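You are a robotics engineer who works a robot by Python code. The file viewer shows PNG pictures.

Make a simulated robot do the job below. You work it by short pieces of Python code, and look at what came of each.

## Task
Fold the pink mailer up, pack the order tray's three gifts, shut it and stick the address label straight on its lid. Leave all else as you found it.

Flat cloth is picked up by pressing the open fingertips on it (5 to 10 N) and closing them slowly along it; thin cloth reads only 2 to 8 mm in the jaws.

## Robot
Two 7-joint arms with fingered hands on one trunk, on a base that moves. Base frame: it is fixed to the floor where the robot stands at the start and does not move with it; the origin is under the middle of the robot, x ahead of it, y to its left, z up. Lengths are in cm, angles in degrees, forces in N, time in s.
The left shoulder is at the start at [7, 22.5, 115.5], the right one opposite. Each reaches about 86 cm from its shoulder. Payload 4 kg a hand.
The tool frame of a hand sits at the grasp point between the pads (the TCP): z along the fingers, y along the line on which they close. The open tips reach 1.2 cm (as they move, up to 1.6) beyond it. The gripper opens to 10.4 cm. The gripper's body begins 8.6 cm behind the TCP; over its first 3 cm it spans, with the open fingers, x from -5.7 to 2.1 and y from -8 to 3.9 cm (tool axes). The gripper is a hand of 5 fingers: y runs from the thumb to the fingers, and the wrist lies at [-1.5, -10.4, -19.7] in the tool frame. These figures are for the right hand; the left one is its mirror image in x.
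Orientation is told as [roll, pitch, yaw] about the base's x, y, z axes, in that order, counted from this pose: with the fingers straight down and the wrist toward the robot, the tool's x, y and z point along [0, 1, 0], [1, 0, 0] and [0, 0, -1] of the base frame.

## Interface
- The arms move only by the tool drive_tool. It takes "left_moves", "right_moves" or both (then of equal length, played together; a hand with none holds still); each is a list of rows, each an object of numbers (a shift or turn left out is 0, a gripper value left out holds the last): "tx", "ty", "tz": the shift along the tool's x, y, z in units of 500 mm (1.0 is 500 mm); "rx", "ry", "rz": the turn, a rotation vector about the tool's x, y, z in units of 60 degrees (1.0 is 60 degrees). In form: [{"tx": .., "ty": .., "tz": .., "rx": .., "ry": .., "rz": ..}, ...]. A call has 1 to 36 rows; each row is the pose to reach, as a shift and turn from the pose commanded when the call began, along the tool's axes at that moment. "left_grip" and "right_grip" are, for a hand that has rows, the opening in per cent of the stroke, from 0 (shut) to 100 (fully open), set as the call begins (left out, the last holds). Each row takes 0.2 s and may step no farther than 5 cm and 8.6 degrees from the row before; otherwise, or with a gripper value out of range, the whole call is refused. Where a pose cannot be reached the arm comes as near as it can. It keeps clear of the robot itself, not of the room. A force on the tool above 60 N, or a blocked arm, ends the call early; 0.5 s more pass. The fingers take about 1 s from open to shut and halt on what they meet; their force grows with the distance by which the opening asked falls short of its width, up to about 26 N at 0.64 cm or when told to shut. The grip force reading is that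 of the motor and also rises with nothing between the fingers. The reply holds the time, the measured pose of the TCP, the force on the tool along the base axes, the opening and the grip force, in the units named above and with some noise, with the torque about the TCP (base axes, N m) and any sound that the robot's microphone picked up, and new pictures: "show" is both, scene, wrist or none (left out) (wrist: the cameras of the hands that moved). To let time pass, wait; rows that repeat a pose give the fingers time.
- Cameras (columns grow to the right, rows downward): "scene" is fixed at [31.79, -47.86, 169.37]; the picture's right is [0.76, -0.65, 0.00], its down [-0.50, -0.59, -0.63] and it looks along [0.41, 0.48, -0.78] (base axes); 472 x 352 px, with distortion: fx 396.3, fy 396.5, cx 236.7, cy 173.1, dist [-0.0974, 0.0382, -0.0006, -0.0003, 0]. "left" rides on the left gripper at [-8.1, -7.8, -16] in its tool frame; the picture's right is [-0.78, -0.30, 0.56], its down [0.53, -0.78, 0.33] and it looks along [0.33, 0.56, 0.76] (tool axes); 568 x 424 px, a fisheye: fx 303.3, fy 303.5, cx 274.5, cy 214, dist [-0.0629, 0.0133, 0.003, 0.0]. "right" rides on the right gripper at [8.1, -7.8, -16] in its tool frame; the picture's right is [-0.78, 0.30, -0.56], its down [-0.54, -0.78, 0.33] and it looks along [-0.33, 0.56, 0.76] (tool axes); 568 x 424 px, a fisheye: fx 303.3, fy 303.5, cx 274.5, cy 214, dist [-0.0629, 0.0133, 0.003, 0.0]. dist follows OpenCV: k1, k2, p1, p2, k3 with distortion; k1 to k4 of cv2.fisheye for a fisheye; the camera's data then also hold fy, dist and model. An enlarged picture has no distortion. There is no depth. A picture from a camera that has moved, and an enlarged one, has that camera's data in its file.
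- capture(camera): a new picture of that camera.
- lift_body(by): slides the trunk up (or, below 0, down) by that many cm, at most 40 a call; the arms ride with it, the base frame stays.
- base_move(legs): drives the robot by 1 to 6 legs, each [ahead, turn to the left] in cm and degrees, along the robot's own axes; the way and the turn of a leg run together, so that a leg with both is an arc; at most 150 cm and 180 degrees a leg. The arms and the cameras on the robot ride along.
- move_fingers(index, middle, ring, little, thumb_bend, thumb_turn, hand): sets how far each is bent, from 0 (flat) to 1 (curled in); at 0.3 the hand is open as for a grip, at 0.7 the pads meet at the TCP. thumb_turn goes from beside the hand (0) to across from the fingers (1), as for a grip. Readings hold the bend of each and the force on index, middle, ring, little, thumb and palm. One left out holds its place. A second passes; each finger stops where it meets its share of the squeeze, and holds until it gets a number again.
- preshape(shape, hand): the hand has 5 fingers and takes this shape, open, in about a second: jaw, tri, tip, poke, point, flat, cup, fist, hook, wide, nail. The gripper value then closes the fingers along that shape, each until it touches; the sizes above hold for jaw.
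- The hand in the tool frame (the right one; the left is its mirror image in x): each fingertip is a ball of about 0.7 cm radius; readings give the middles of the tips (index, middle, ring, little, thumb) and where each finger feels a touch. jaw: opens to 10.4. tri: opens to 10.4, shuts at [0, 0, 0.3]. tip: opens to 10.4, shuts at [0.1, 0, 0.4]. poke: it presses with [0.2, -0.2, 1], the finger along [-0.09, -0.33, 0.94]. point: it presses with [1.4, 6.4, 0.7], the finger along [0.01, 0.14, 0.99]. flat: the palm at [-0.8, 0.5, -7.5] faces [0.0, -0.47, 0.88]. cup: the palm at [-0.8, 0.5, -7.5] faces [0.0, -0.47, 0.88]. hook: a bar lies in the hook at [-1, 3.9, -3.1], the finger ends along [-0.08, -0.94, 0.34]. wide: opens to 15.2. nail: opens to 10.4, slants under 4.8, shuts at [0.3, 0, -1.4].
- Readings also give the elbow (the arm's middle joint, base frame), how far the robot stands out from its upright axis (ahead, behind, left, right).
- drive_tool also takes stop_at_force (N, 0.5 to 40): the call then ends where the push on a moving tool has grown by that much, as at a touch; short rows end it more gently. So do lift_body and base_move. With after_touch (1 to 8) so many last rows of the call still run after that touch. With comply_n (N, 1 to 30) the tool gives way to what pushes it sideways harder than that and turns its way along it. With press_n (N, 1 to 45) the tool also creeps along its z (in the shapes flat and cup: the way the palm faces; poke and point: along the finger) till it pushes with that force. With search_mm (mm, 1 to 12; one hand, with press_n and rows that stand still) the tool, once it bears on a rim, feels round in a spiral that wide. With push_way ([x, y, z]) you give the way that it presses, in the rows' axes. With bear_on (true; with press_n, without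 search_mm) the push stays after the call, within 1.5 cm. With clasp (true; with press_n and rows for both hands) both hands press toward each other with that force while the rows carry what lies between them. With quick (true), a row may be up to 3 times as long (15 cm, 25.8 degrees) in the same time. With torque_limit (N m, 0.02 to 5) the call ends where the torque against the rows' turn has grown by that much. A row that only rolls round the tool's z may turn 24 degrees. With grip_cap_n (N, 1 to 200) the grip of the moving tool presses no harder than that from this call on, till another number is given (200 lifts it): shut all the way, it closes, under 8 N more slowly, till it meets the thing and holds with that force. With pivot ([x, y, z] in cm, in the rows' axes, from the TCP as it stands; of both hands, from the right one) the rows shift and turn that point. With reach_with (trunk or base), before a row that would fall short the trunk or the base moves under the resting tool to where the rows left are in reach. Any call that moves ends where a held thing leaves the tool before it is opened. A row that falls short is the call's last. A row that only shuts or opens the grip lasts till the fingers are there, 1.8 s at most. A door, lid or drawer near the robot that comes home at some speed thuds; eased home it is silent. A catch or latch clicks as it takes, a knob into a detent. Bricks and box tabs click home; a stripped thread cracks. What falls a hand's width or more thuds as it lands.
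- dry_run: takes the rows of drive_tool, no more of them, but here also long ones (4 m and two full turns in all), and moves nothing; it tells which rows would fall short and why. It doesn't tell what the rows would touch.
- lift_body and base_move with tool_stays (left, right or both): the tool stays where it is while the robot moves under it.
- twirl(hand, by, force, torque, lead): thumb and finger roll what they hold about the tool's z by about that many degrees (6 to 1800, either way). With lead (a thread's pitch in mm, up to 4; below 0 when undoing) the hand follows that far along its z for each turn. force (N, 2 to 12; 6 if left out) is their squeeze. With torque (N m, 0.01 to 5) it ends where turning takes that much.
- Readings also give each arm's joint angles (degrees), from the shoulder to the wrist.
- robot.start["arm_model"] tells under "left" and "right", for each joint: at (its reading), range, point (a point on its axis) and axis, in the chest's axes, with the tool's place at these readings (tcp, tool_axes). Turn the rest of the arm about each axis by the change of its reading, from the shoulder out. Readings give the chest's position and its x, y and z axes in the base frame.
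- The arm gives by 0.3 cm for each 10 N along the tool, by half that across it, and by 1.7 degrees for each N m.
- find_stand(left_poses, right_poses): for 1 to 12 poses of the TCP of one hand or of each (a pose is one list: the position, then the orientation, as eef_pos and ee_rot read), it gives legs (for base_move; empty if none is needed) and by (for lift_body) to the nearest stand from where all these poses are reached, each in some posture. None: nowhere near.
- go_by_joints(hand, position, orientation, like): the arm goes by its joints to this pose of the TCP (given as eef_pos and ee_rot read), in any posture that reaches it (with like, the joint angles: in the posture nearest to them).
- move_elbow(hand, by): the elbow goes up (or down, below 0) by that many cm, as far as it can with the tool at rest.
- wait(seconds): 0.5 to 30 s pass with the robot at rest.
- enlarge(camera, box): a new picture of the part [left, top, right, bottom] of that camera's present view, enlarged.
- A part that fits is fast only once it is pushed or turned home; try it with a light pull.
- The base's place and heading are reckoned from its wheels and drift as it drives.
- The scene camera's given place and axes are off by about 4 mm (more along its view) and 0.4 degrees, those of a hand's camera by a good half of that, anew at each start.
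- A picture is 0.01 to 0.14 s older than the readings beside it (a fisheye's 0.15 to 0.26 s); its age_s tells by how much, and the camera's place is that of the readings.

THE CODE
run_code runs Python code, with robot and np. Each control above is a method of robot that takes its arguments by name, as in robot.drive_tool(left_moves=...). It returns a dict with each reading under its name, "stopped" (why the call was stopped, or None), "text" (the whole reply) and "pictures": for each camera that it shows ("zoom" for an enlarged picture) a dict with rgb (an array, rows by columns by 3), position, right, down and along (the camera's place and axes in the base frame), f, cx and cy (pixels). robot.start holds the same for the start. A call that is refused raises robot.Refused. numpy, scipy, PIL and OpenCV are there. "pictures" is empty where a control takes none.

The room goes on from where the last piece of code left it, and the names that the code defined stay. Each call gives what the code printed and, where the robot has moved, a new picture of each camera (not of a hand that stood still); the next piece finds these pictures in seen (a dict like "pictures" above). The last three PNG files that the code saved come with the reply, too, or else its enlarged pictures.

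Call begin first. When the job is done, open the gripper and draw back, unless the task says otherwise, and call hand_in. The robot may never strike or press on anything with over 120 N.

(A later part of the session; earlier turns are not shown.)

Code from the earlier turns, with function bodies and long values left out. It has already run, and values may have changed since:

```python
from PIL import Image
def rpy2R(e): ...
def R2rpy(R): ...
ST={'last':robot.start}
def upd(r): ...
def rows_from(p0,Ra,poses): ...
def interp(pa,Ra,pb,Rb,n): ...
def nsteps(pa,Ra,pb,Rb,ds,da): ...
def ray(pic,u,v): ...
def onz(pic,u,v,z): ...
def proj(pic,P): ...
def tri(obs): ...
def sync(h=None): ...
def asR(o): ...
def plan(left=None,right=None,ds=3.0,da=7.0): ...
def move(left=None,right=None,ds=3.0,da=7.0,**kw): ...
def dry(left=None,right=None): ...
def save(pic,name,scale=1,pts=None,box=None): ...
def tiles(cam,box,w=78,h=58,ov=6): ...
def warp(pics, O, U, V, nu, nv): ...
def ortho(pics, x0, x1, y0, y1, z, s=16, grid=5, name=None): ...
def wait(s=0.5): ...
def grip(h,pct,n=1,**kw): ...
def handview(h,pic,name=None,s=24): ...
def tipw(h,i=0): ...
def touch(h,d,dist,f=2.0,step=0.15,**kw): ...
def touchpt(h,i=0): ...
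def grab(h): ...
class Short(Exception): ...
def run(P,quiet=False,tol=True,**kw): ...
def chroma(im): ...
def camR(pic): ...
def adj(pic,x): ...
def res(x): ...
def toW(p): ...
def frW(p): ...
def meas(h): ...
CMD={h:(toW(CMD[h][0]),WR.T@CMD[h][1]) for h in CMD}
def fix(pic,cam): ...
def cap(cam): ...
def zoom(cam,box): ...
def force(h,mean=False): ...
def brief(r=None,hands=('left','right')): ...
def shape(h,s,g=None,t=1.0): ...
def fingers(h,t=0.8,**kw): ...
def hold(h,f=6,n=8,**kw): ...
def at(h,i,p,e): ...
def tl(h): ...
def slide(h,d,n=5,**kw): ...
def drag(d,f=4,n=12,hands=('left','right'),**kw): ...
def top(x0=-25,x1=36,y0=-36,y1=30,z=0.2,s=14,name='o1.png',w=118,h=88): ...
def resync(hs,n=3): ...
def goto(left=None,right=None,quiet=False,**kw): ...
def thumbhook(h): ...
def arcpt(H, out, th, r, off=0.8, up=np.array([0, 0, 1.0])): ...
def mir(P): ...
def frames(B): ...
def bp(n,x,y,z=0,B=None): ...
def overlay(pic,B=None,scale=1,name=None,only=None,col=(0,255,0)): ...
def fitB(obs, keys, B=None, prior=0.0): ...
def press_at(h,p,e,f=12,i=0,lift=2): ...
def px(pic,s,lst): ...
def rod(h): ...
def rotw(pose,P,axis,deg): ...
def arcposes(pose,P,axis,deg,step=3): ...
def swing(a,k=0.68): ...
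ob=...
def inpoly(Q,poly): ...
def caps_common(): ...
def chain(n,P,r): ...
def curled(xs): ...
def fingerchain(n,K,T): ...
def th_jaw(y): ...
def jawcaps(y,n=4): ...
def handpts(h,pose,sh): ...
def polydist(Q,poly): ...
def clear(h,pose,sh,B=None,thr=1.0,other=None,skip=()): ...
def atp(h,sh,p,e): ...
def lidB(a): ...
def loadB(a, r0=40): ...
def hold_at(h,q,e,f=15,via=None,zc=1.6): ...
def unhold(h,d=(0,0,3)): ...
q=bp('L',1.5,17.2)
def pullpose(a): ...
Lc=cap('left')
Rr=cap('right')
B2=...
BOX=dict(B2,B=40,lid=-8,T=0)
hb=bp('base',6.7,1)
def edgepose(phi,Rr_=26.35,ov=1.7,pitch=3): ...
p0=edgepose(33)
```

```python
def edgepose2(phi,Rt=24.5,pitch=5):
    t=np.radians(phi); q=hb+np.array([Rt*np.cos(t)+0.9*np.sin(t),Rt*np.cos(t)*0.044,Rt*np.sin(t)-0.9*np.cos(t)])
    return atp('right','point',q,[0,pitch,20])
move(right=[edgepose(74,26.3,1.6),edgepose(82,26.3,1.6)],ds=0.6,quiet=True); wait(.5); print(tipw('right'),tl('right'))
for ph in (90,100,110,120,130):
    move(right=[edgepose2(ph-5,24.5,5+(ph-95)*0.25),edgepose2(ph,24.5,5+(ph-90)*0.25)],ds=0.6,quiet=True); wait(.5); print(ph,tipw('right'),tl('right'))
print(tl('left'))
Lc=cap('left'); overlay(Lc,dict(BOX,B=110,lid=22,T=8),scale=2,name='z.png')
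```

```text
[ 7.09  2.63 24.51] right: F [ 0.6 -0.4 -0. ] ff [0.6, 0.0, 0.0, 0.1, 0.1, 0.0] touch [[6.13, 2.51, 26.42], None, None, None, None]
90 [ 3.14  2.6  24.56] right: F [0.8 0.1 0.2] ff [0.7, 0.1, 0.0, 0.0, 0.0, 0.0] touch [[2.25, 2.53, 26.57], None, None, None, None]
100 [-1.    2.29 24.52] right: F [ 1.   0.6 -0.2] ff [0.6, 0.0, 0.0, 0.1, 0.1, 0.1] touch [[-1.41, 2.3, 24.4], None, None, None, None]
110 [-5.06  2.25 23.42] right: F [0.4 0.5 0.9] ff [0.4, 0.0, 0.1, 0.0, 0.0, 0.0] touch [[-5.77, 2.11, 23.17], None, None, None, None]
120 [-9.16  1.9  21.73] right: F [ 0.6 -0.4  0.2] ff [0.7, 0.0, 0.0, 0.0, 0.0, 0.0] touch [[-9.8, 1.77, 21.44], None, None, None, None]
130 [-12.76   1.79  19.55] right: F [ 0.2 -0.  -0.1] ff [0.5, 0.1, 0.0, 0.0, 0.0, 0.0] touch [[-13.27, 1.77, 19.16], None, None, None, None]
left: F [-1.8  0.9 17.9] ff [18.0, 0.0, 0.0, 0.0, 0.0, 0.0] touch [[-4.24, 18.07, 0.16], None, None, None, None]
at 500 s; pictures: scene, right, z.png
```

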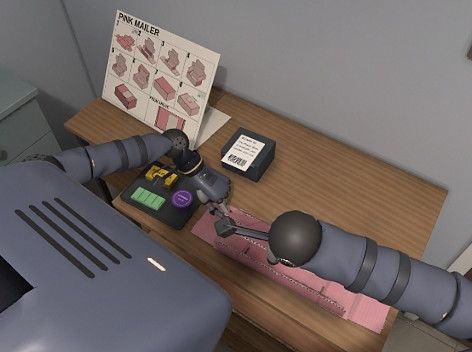

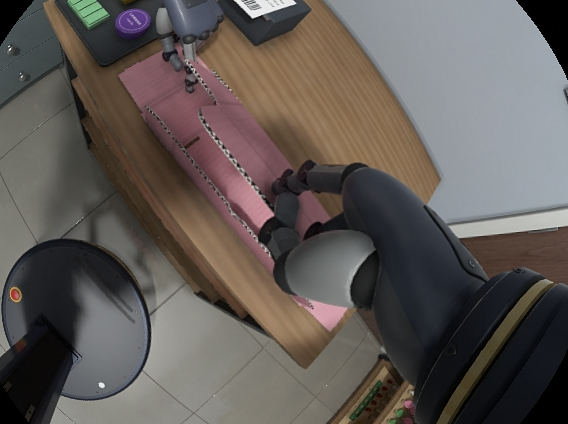

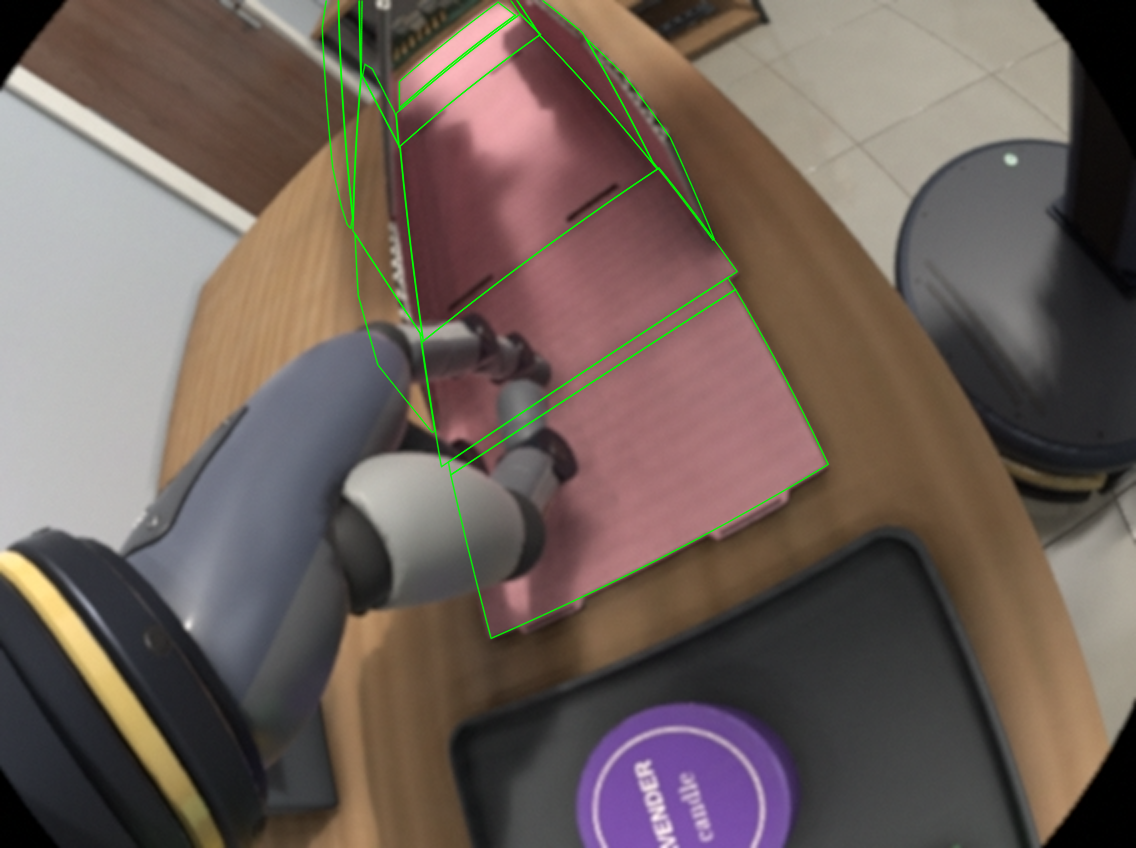

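```python
move(right=[edgepose2(ph,24.5,5+max(ph-90,0)*0.25) for ph in range(125,74,-5)],ds=0.8,quiet=True); wait(1); print(tl('right'))
Lc=cap('left'); Rr=cap('right'); Z=zoom('scene',[185,120,425,340])
BOX.update(B=86,lid=0,T=0)
overlay(Lc,scale=2,name='z.png'); overlay(Rr,scale=2,name='z2.png'); overlay(Z,scale=2.5,name='z3.png')
```

```text
right: F [ 0.8 -0.6  8.7] ff [0.0, 0.0, 0.0, 0.0, 9.2, 0.1] touch [None, None, None, None, [4.72, 1.3, 26.58]]
at 508 s; pictures: scene, right, z.png, z2.png, z3.png
```

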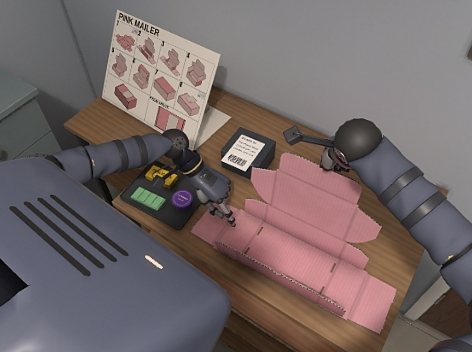

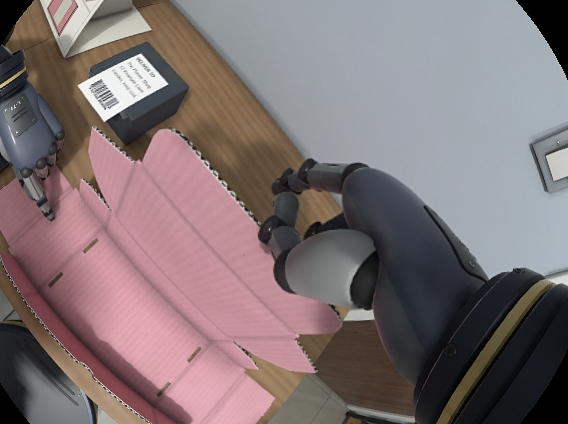

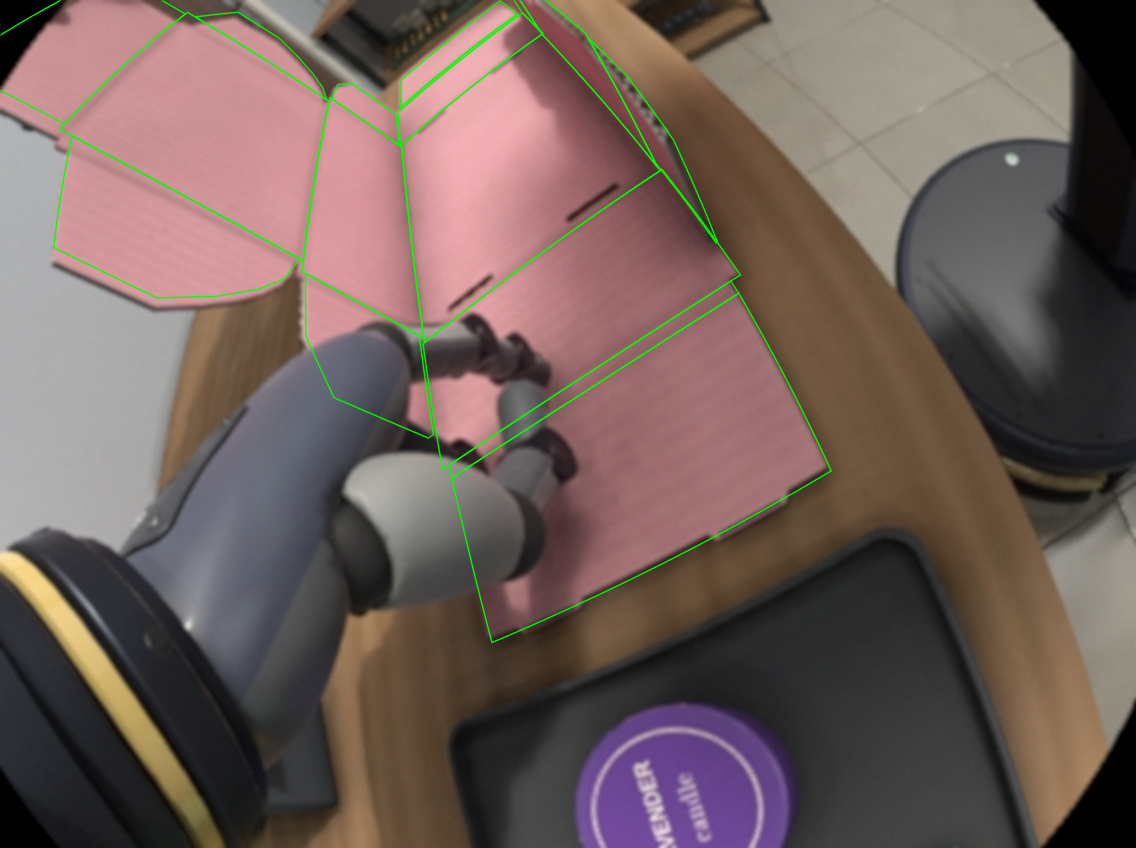

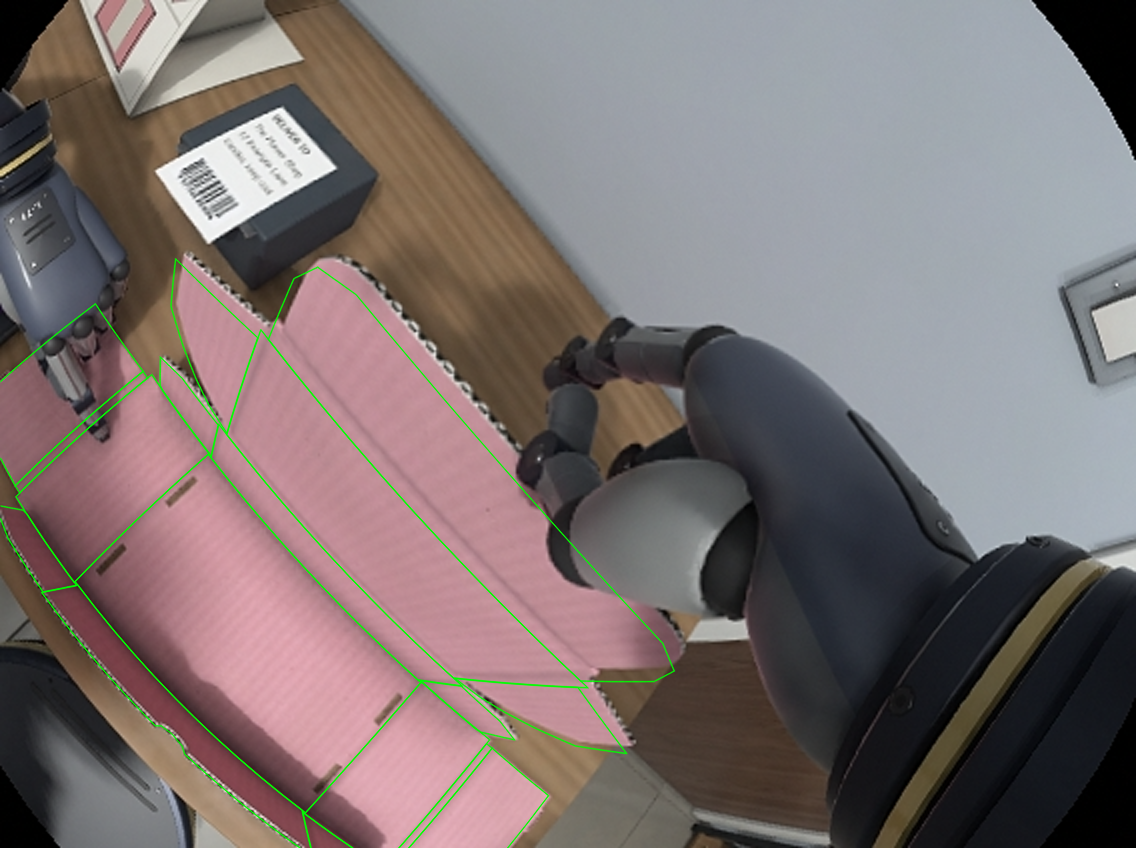

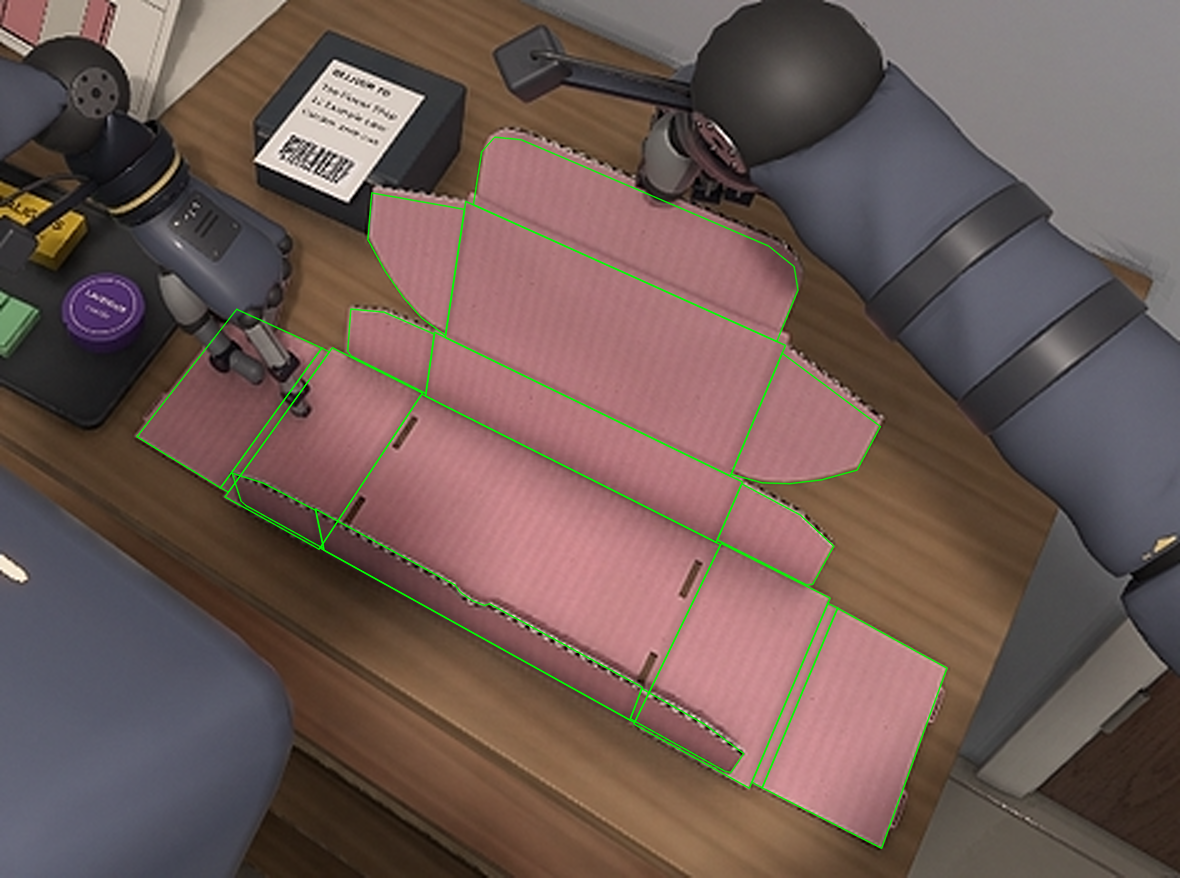

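```python
slide('right',[0,0,1.2],4); wait(1.5); print(tl('right'))
Lc=cap('left'); Rr=cap('right')
overlay(Lc,scale=2,name='z.png'); overlay(Rr,scale=2,name='z2.png')
```

```text
right: F [0.1 0.2 0. ] ff [0.0, 0.0, 0.0, 0.0, 0.0, 0.0] touch [None, None, None, None, None]
at 511 s; pictures: scene, right, z.png, z2.png
```

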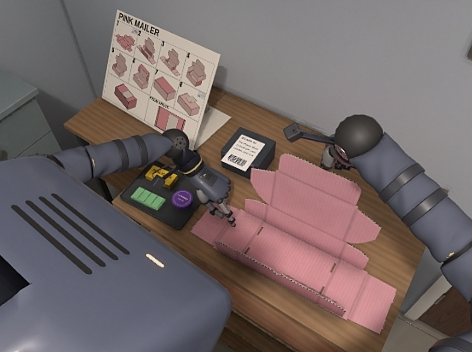

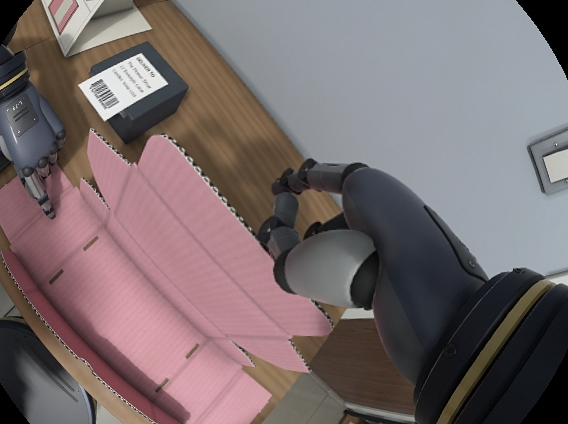

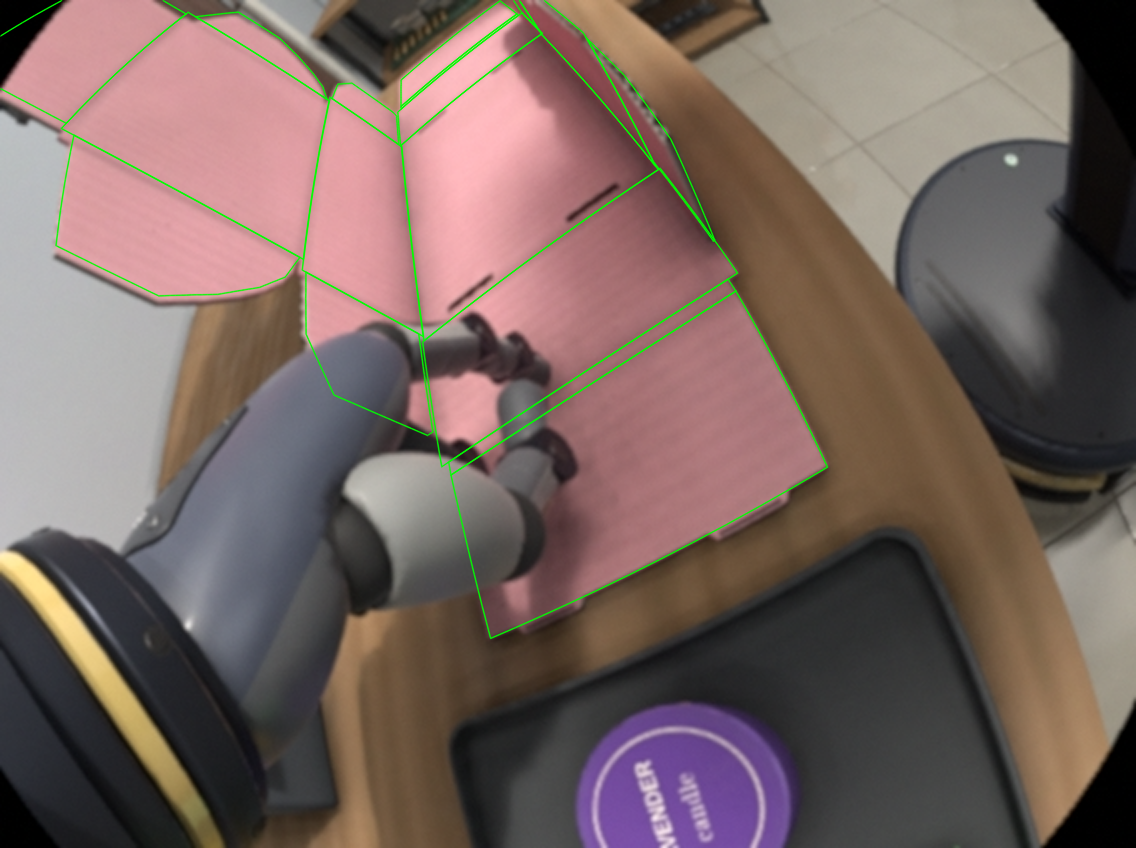

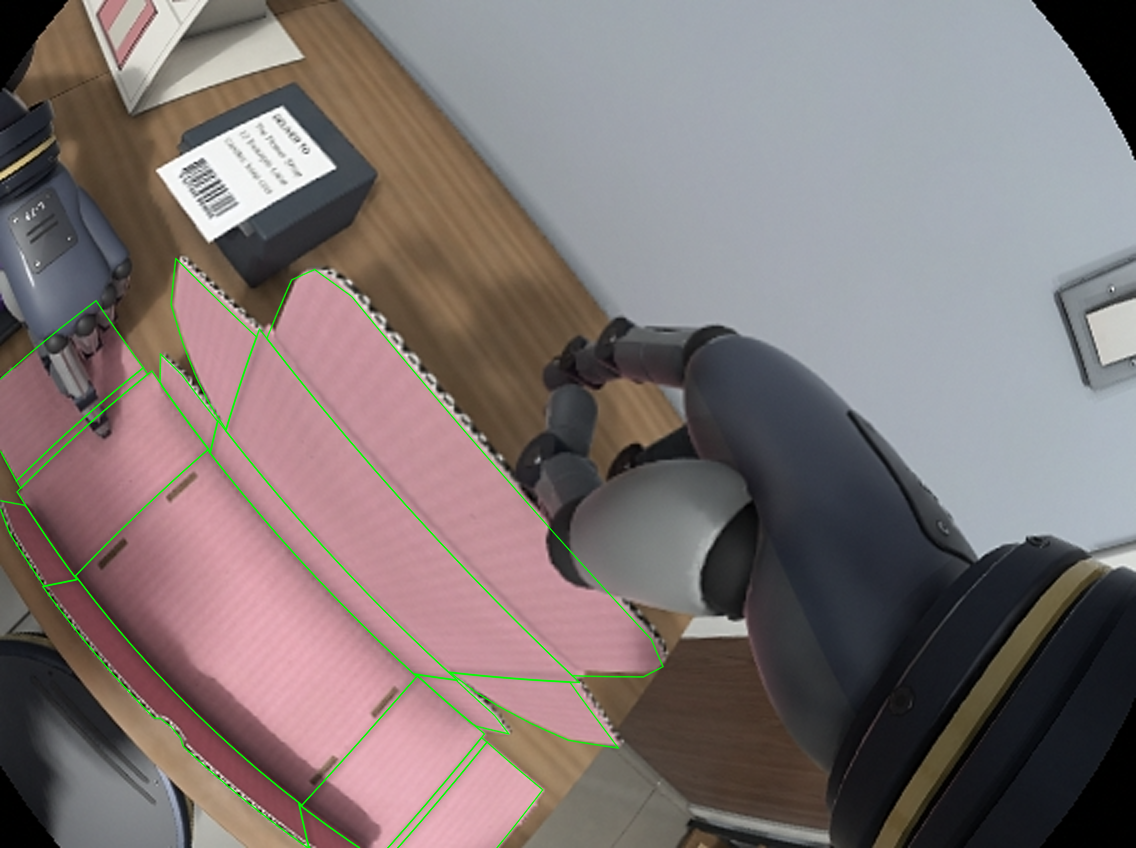

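```python
move(right=[edgepose2(80,25.2,5),edgepose2(90,24.9,5)]+[edgepose2(ph,24.6,5+(ph-90)*0.25) for ph in (95,100,105,110,115,120,125,130,133.5)],ds=0.7,quiet=True); wait(.8); print(tl('right'))
move(right=[edgepose2(ph,24.6+max(0,110-ph)*0.03,5+max(ph-90,0)*0.25) for ph in range(130,79,-5)],ds=0.8,quiet=True); slide('right',[0,0,3],3); wait(1); print(tl('right'))
Lc=cap('left'); Rr=cap('right')
BOX.update(B=89,lid=0,T=0)
overlay(Lc,scale=2,name='z.png'); overlay(Rr,scale=2,name='z2.png')
```

```text
right: F [0.5 0.3 0.4] ff [0.6, 0.0, 0.0, 0.0, 0.0, 0.0] touch [[-14.51, 1.75, 18.08], None, None, None, None]
right: F [-0.4  0.1  0.2] ff [0.0, 0.0, 0.1, 0.0, 0.1, 0.0] touch [None, None, None, None, None]
at 529 s; pictures: scene, right, left, z.png, z2.png
```

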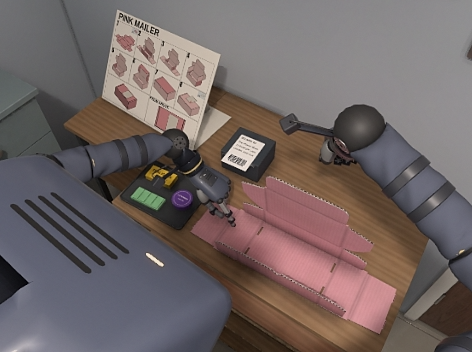

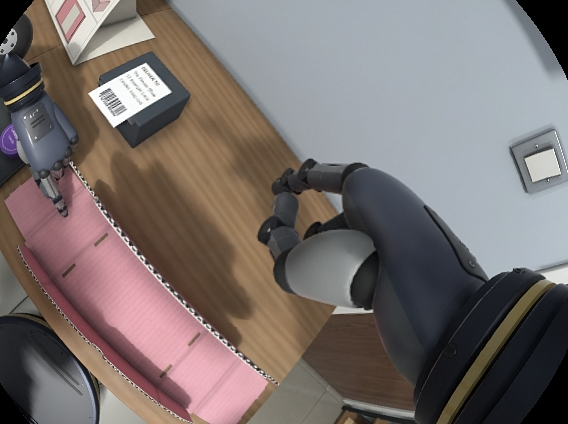

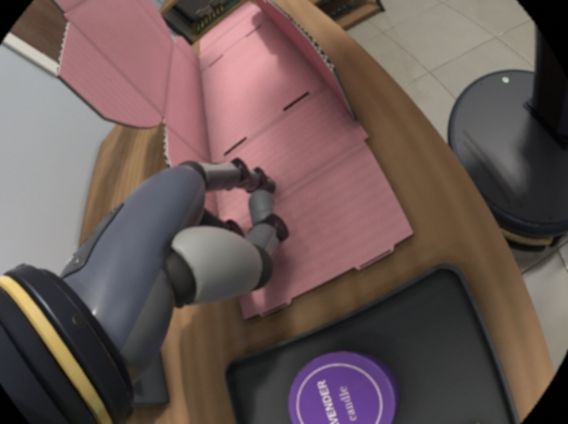

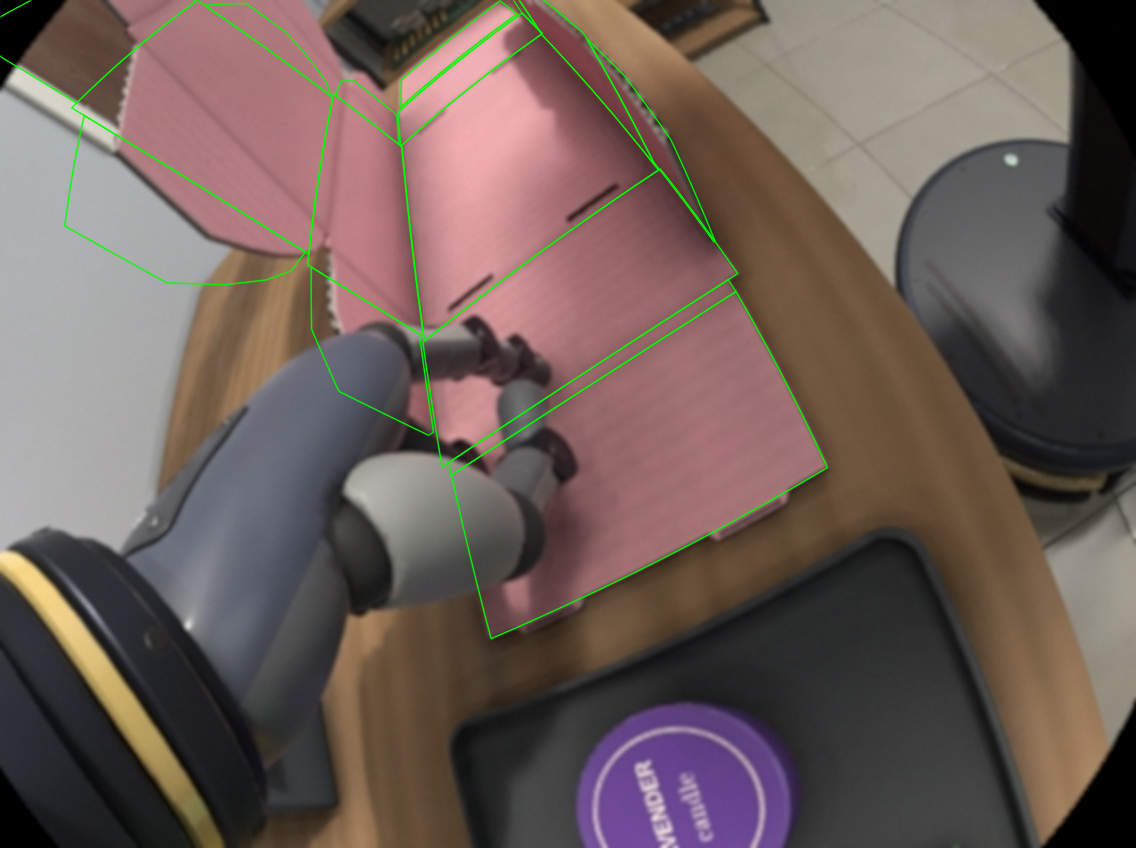

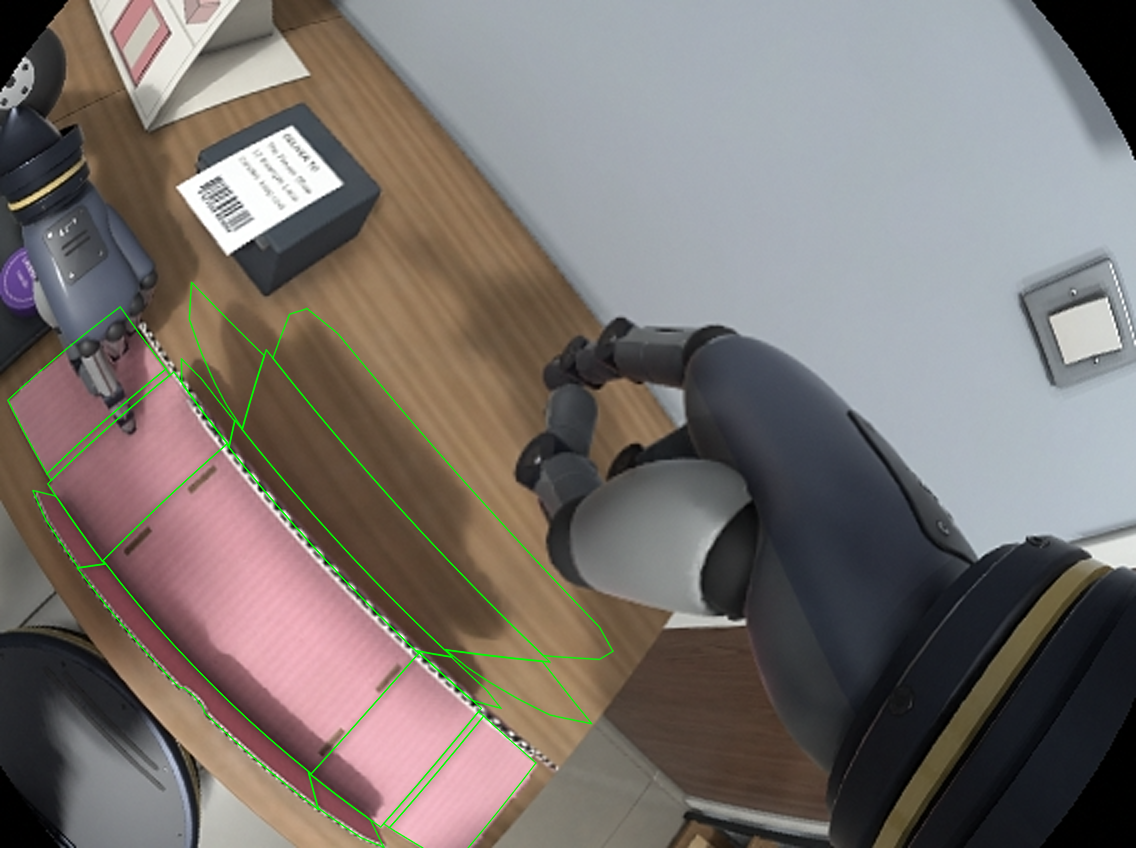

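```python
def backpose(phi,Rt=24.3):
    t=np.radians(phi); q=hb+np.array([Rt*np.cos(t)-1.25*np.sin(t),Rt*np.cos(t)*0.044,Rt*np.sin(t)+1.25*np.cos(t)])
    return atp('right','point',q,[0,0,15])
p0=backpose(112)
move(right=[(CMD['right'][0]+[0,0,2],CMD['right'][1]),(p0[0]+[0,0,8],p0[1]),p0],quiet=True)
for ph in (104,98,92,87):
    move(right=[backpose(ph)],ds=0.5,quiet=True); wait(.5); print(ph,tipw('right'),tl('right'))
move(right=[backpose(100)],ds=0.5,quiet=True); wait(1); print(tl('right'))
Lc=cap('left'); Rr=cap('right')
overlay(Lc,scale=2,name='z.png'); overlay(Rr,scale=2,name='z2.png')
```

```text
104 [-4.66  2.4  23.55] right: F [-0.2 -0.2  0.3] ff [0.0, 0.1, 0.1, 0.0, 0.0, 0.0] touch [None, None, None, None, None]
98 [-2.19  2.29 24.18] right: F [0.2 0.2 0.2] ff [0.0, 0.1, 0.1, 0.0, 0.1, 0.1] touch [None, None, None, None, None]
92 [ 0.36  2.58 24.44] right: F [ 0.1 -0.3 -0. ] ff [0.0, 0.0, 0.1, 0.1, 0.1, 0.1] touch [None, None, None, None, None]
87 [ 2.61  2.66 24.57] right: F [ 0.3 -0.2  0.1] ff [0.0, 0.0, 0.0, 0.0, 0.0, 0.0] touch [None, None, None, None, None]
right: F [-0.2 -0.1  0.2] ff [0.1, 0.1, 0.0, 0.0, 0.0, 0.0] touch [None, None, None, None, None]
at 544 s; pictures: scene, right, z.png, z2.png
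```

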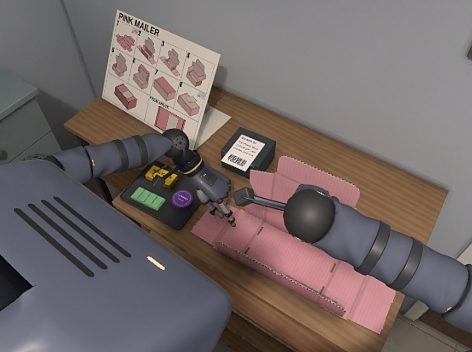

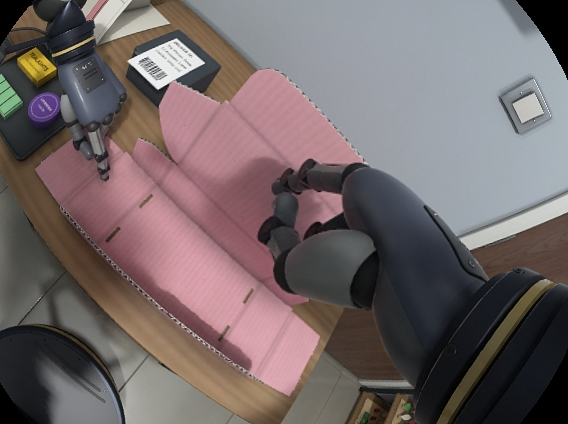

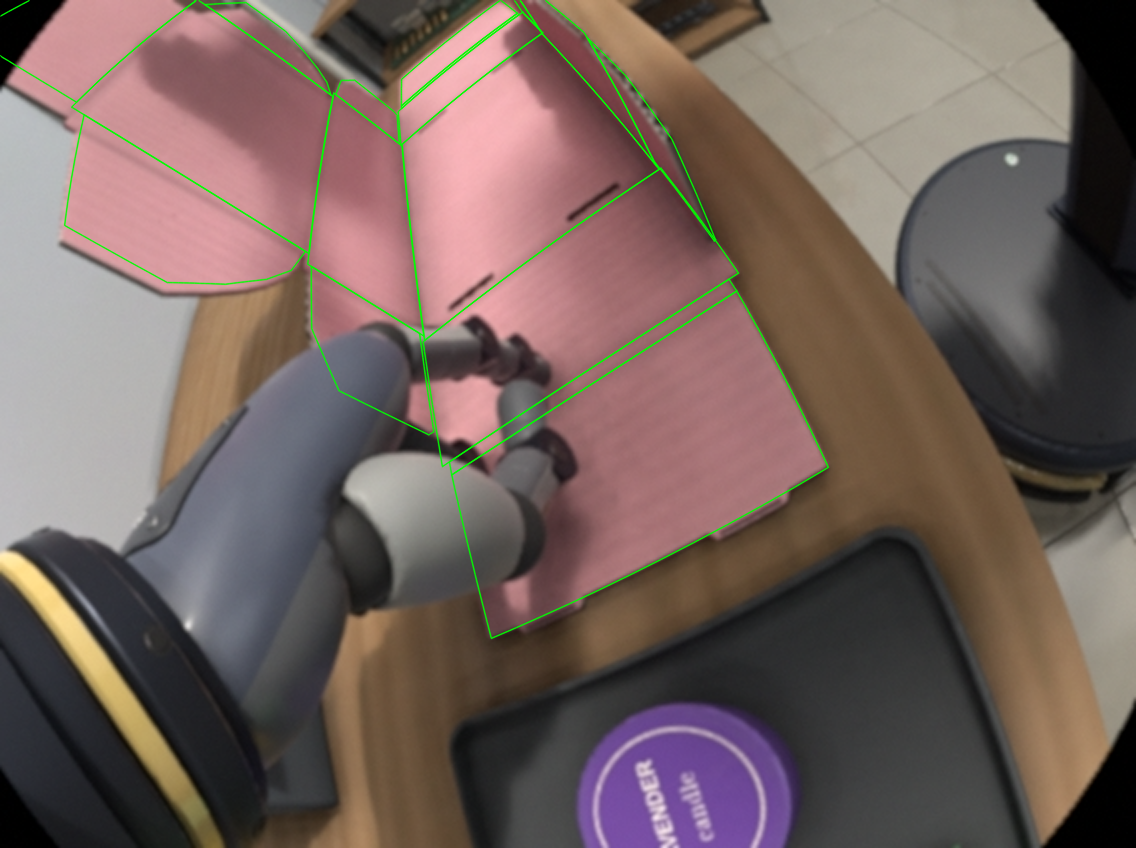

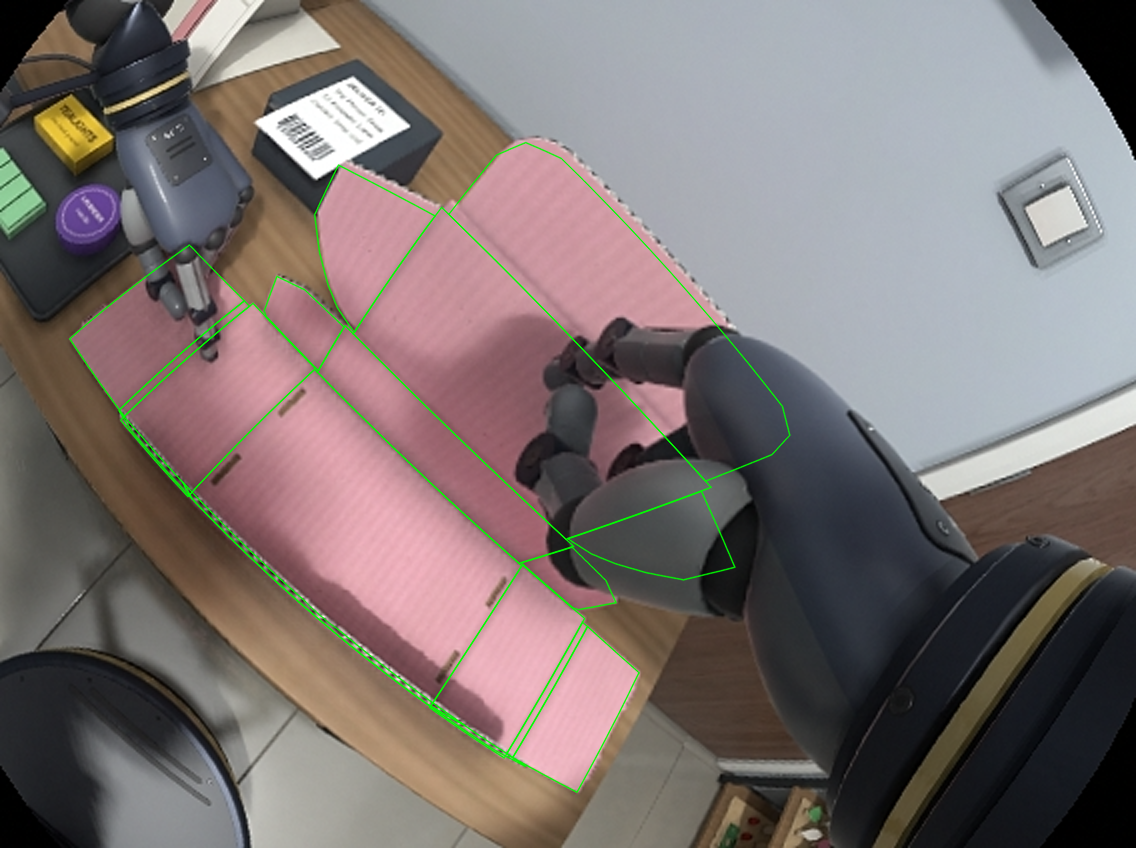

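```python
BOX.update(B=87.5)
def onp(n,x,y,ang,off=0.85,B=None):
    return bp(n,x,y,-off,dict(B or BOX,**{n:ang}))
EF=[0,0,25]
PL=[atp('right','point',onp('F',-12.7,6,a),EF) for a in (70,85,100,112,120,127)]
for a,p_ in zip((70,85,100,112,120,127),PL): print(a,clear('right',p_,'point',dict(BOX,F=max(a,82)),skip=('idx2',),other=('left',CMD['left'],'point')))
r=dry(right=[(PL[0][0]+[0,0,10],PL[0][1])]+PL)
```

```text
70 {'idx1-F': 0.7}
85 {'idx1-F': -0.1}
100 {'idx1-F': 0.3}
112 {'idx1-F': 0.6}
120 {'idx1-F': 0.7}
127 {'idx1-F': 0.9}
every row is in reach
right fingertips at the last pose, as now bent (base frame): [[64.3, -17.4, 85.5], [60.5, -23.7, 91.2], [61.4, -25.1, 91.7], [62.1, -26.0, 92.2], [61.6, -19.2, 88.2]]
at 544 s; pictures: scene
```

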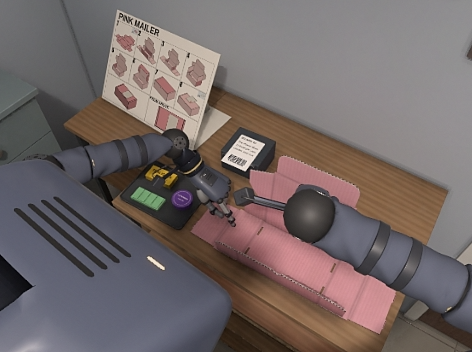

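```python
goto(right=[(PL[0][0]+[3,0,12],PL[0][1]),(PL[0][0]+[-0.5,0,4],PL[0][1]),(PL[0][0]+[-0.5,0,0],PL[0][1])],quiet=True)
for a,p_ in zip((70,85,100,112,120,127),PL):
    move(right=[p_],ds=0.5,quiet=True); wait(.5); print(a,tipw('right'),tl('right'))
La=cap('left')
move(right=PL[-2::-1],ds=0.6,quiet=True); slide('right',[0,0,8],4); wait(.6)
Lc=cap('left'); Rr=cap('right'); BOX['F']=90
Image.fromarray(np.hstack([overlay(La,dict(BOX,F=127),scale=1.5),overlay(Lc,scale=1.5)])).save('z.png'); overlay(Rr,scale=2,name='z2.png')
```

```text
70 [-14.09   7.04   5.59] right: F [ 0.1  0.3 -0.3] ff [0.1, 0.1, 0.0, 0.0, 0.1, 0.1] touch [None, None, None, None, None]
85 [-12.89   6.95   5.95] right: F [-0.6  0.3  0.5] ff [0.7, 0.0, 0.0, 0.1, 0.1, 0.0] touch [[-12.1, 6.94, 6.24], None, None, None, None]
100 [-11.52   7.06   6.19] right: F [-1.1 -0.2 -0.2] ff [1.7, 0.0, 0.1, 0.0, 0.0, 0.1] touch [[-10.69, 7.11, 5.64], None, None, None, None]
112 [-9.99  7.03  6.22] right: F [-2.7 -0.   0.4] ff [2.4, 0.1, 0.0, 0.1, 0.0, 0.0] touch [[-9.29, 6.96, 5.67], None, None, None, None]
120 [-9.33  7.14  5.76] right: F [-2.8 -0.5  0.1] ff [3.0, 0.0, 0.0, 0.0, 0.1, 0.0] touch [[-8.57, 7.07, 5.23], None, None, None, None]
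127 [-8.69  7.09  5.63] right: F [-3.3 -0.7  0.3] ff [3.9, 0.0, 0.0, 0.0, 0.0, 0.1] touch [[-7.93, 7.1, 5.13], None, None, None, None]
at 562 s; pictures: scene, right, z.png, z2.png
```

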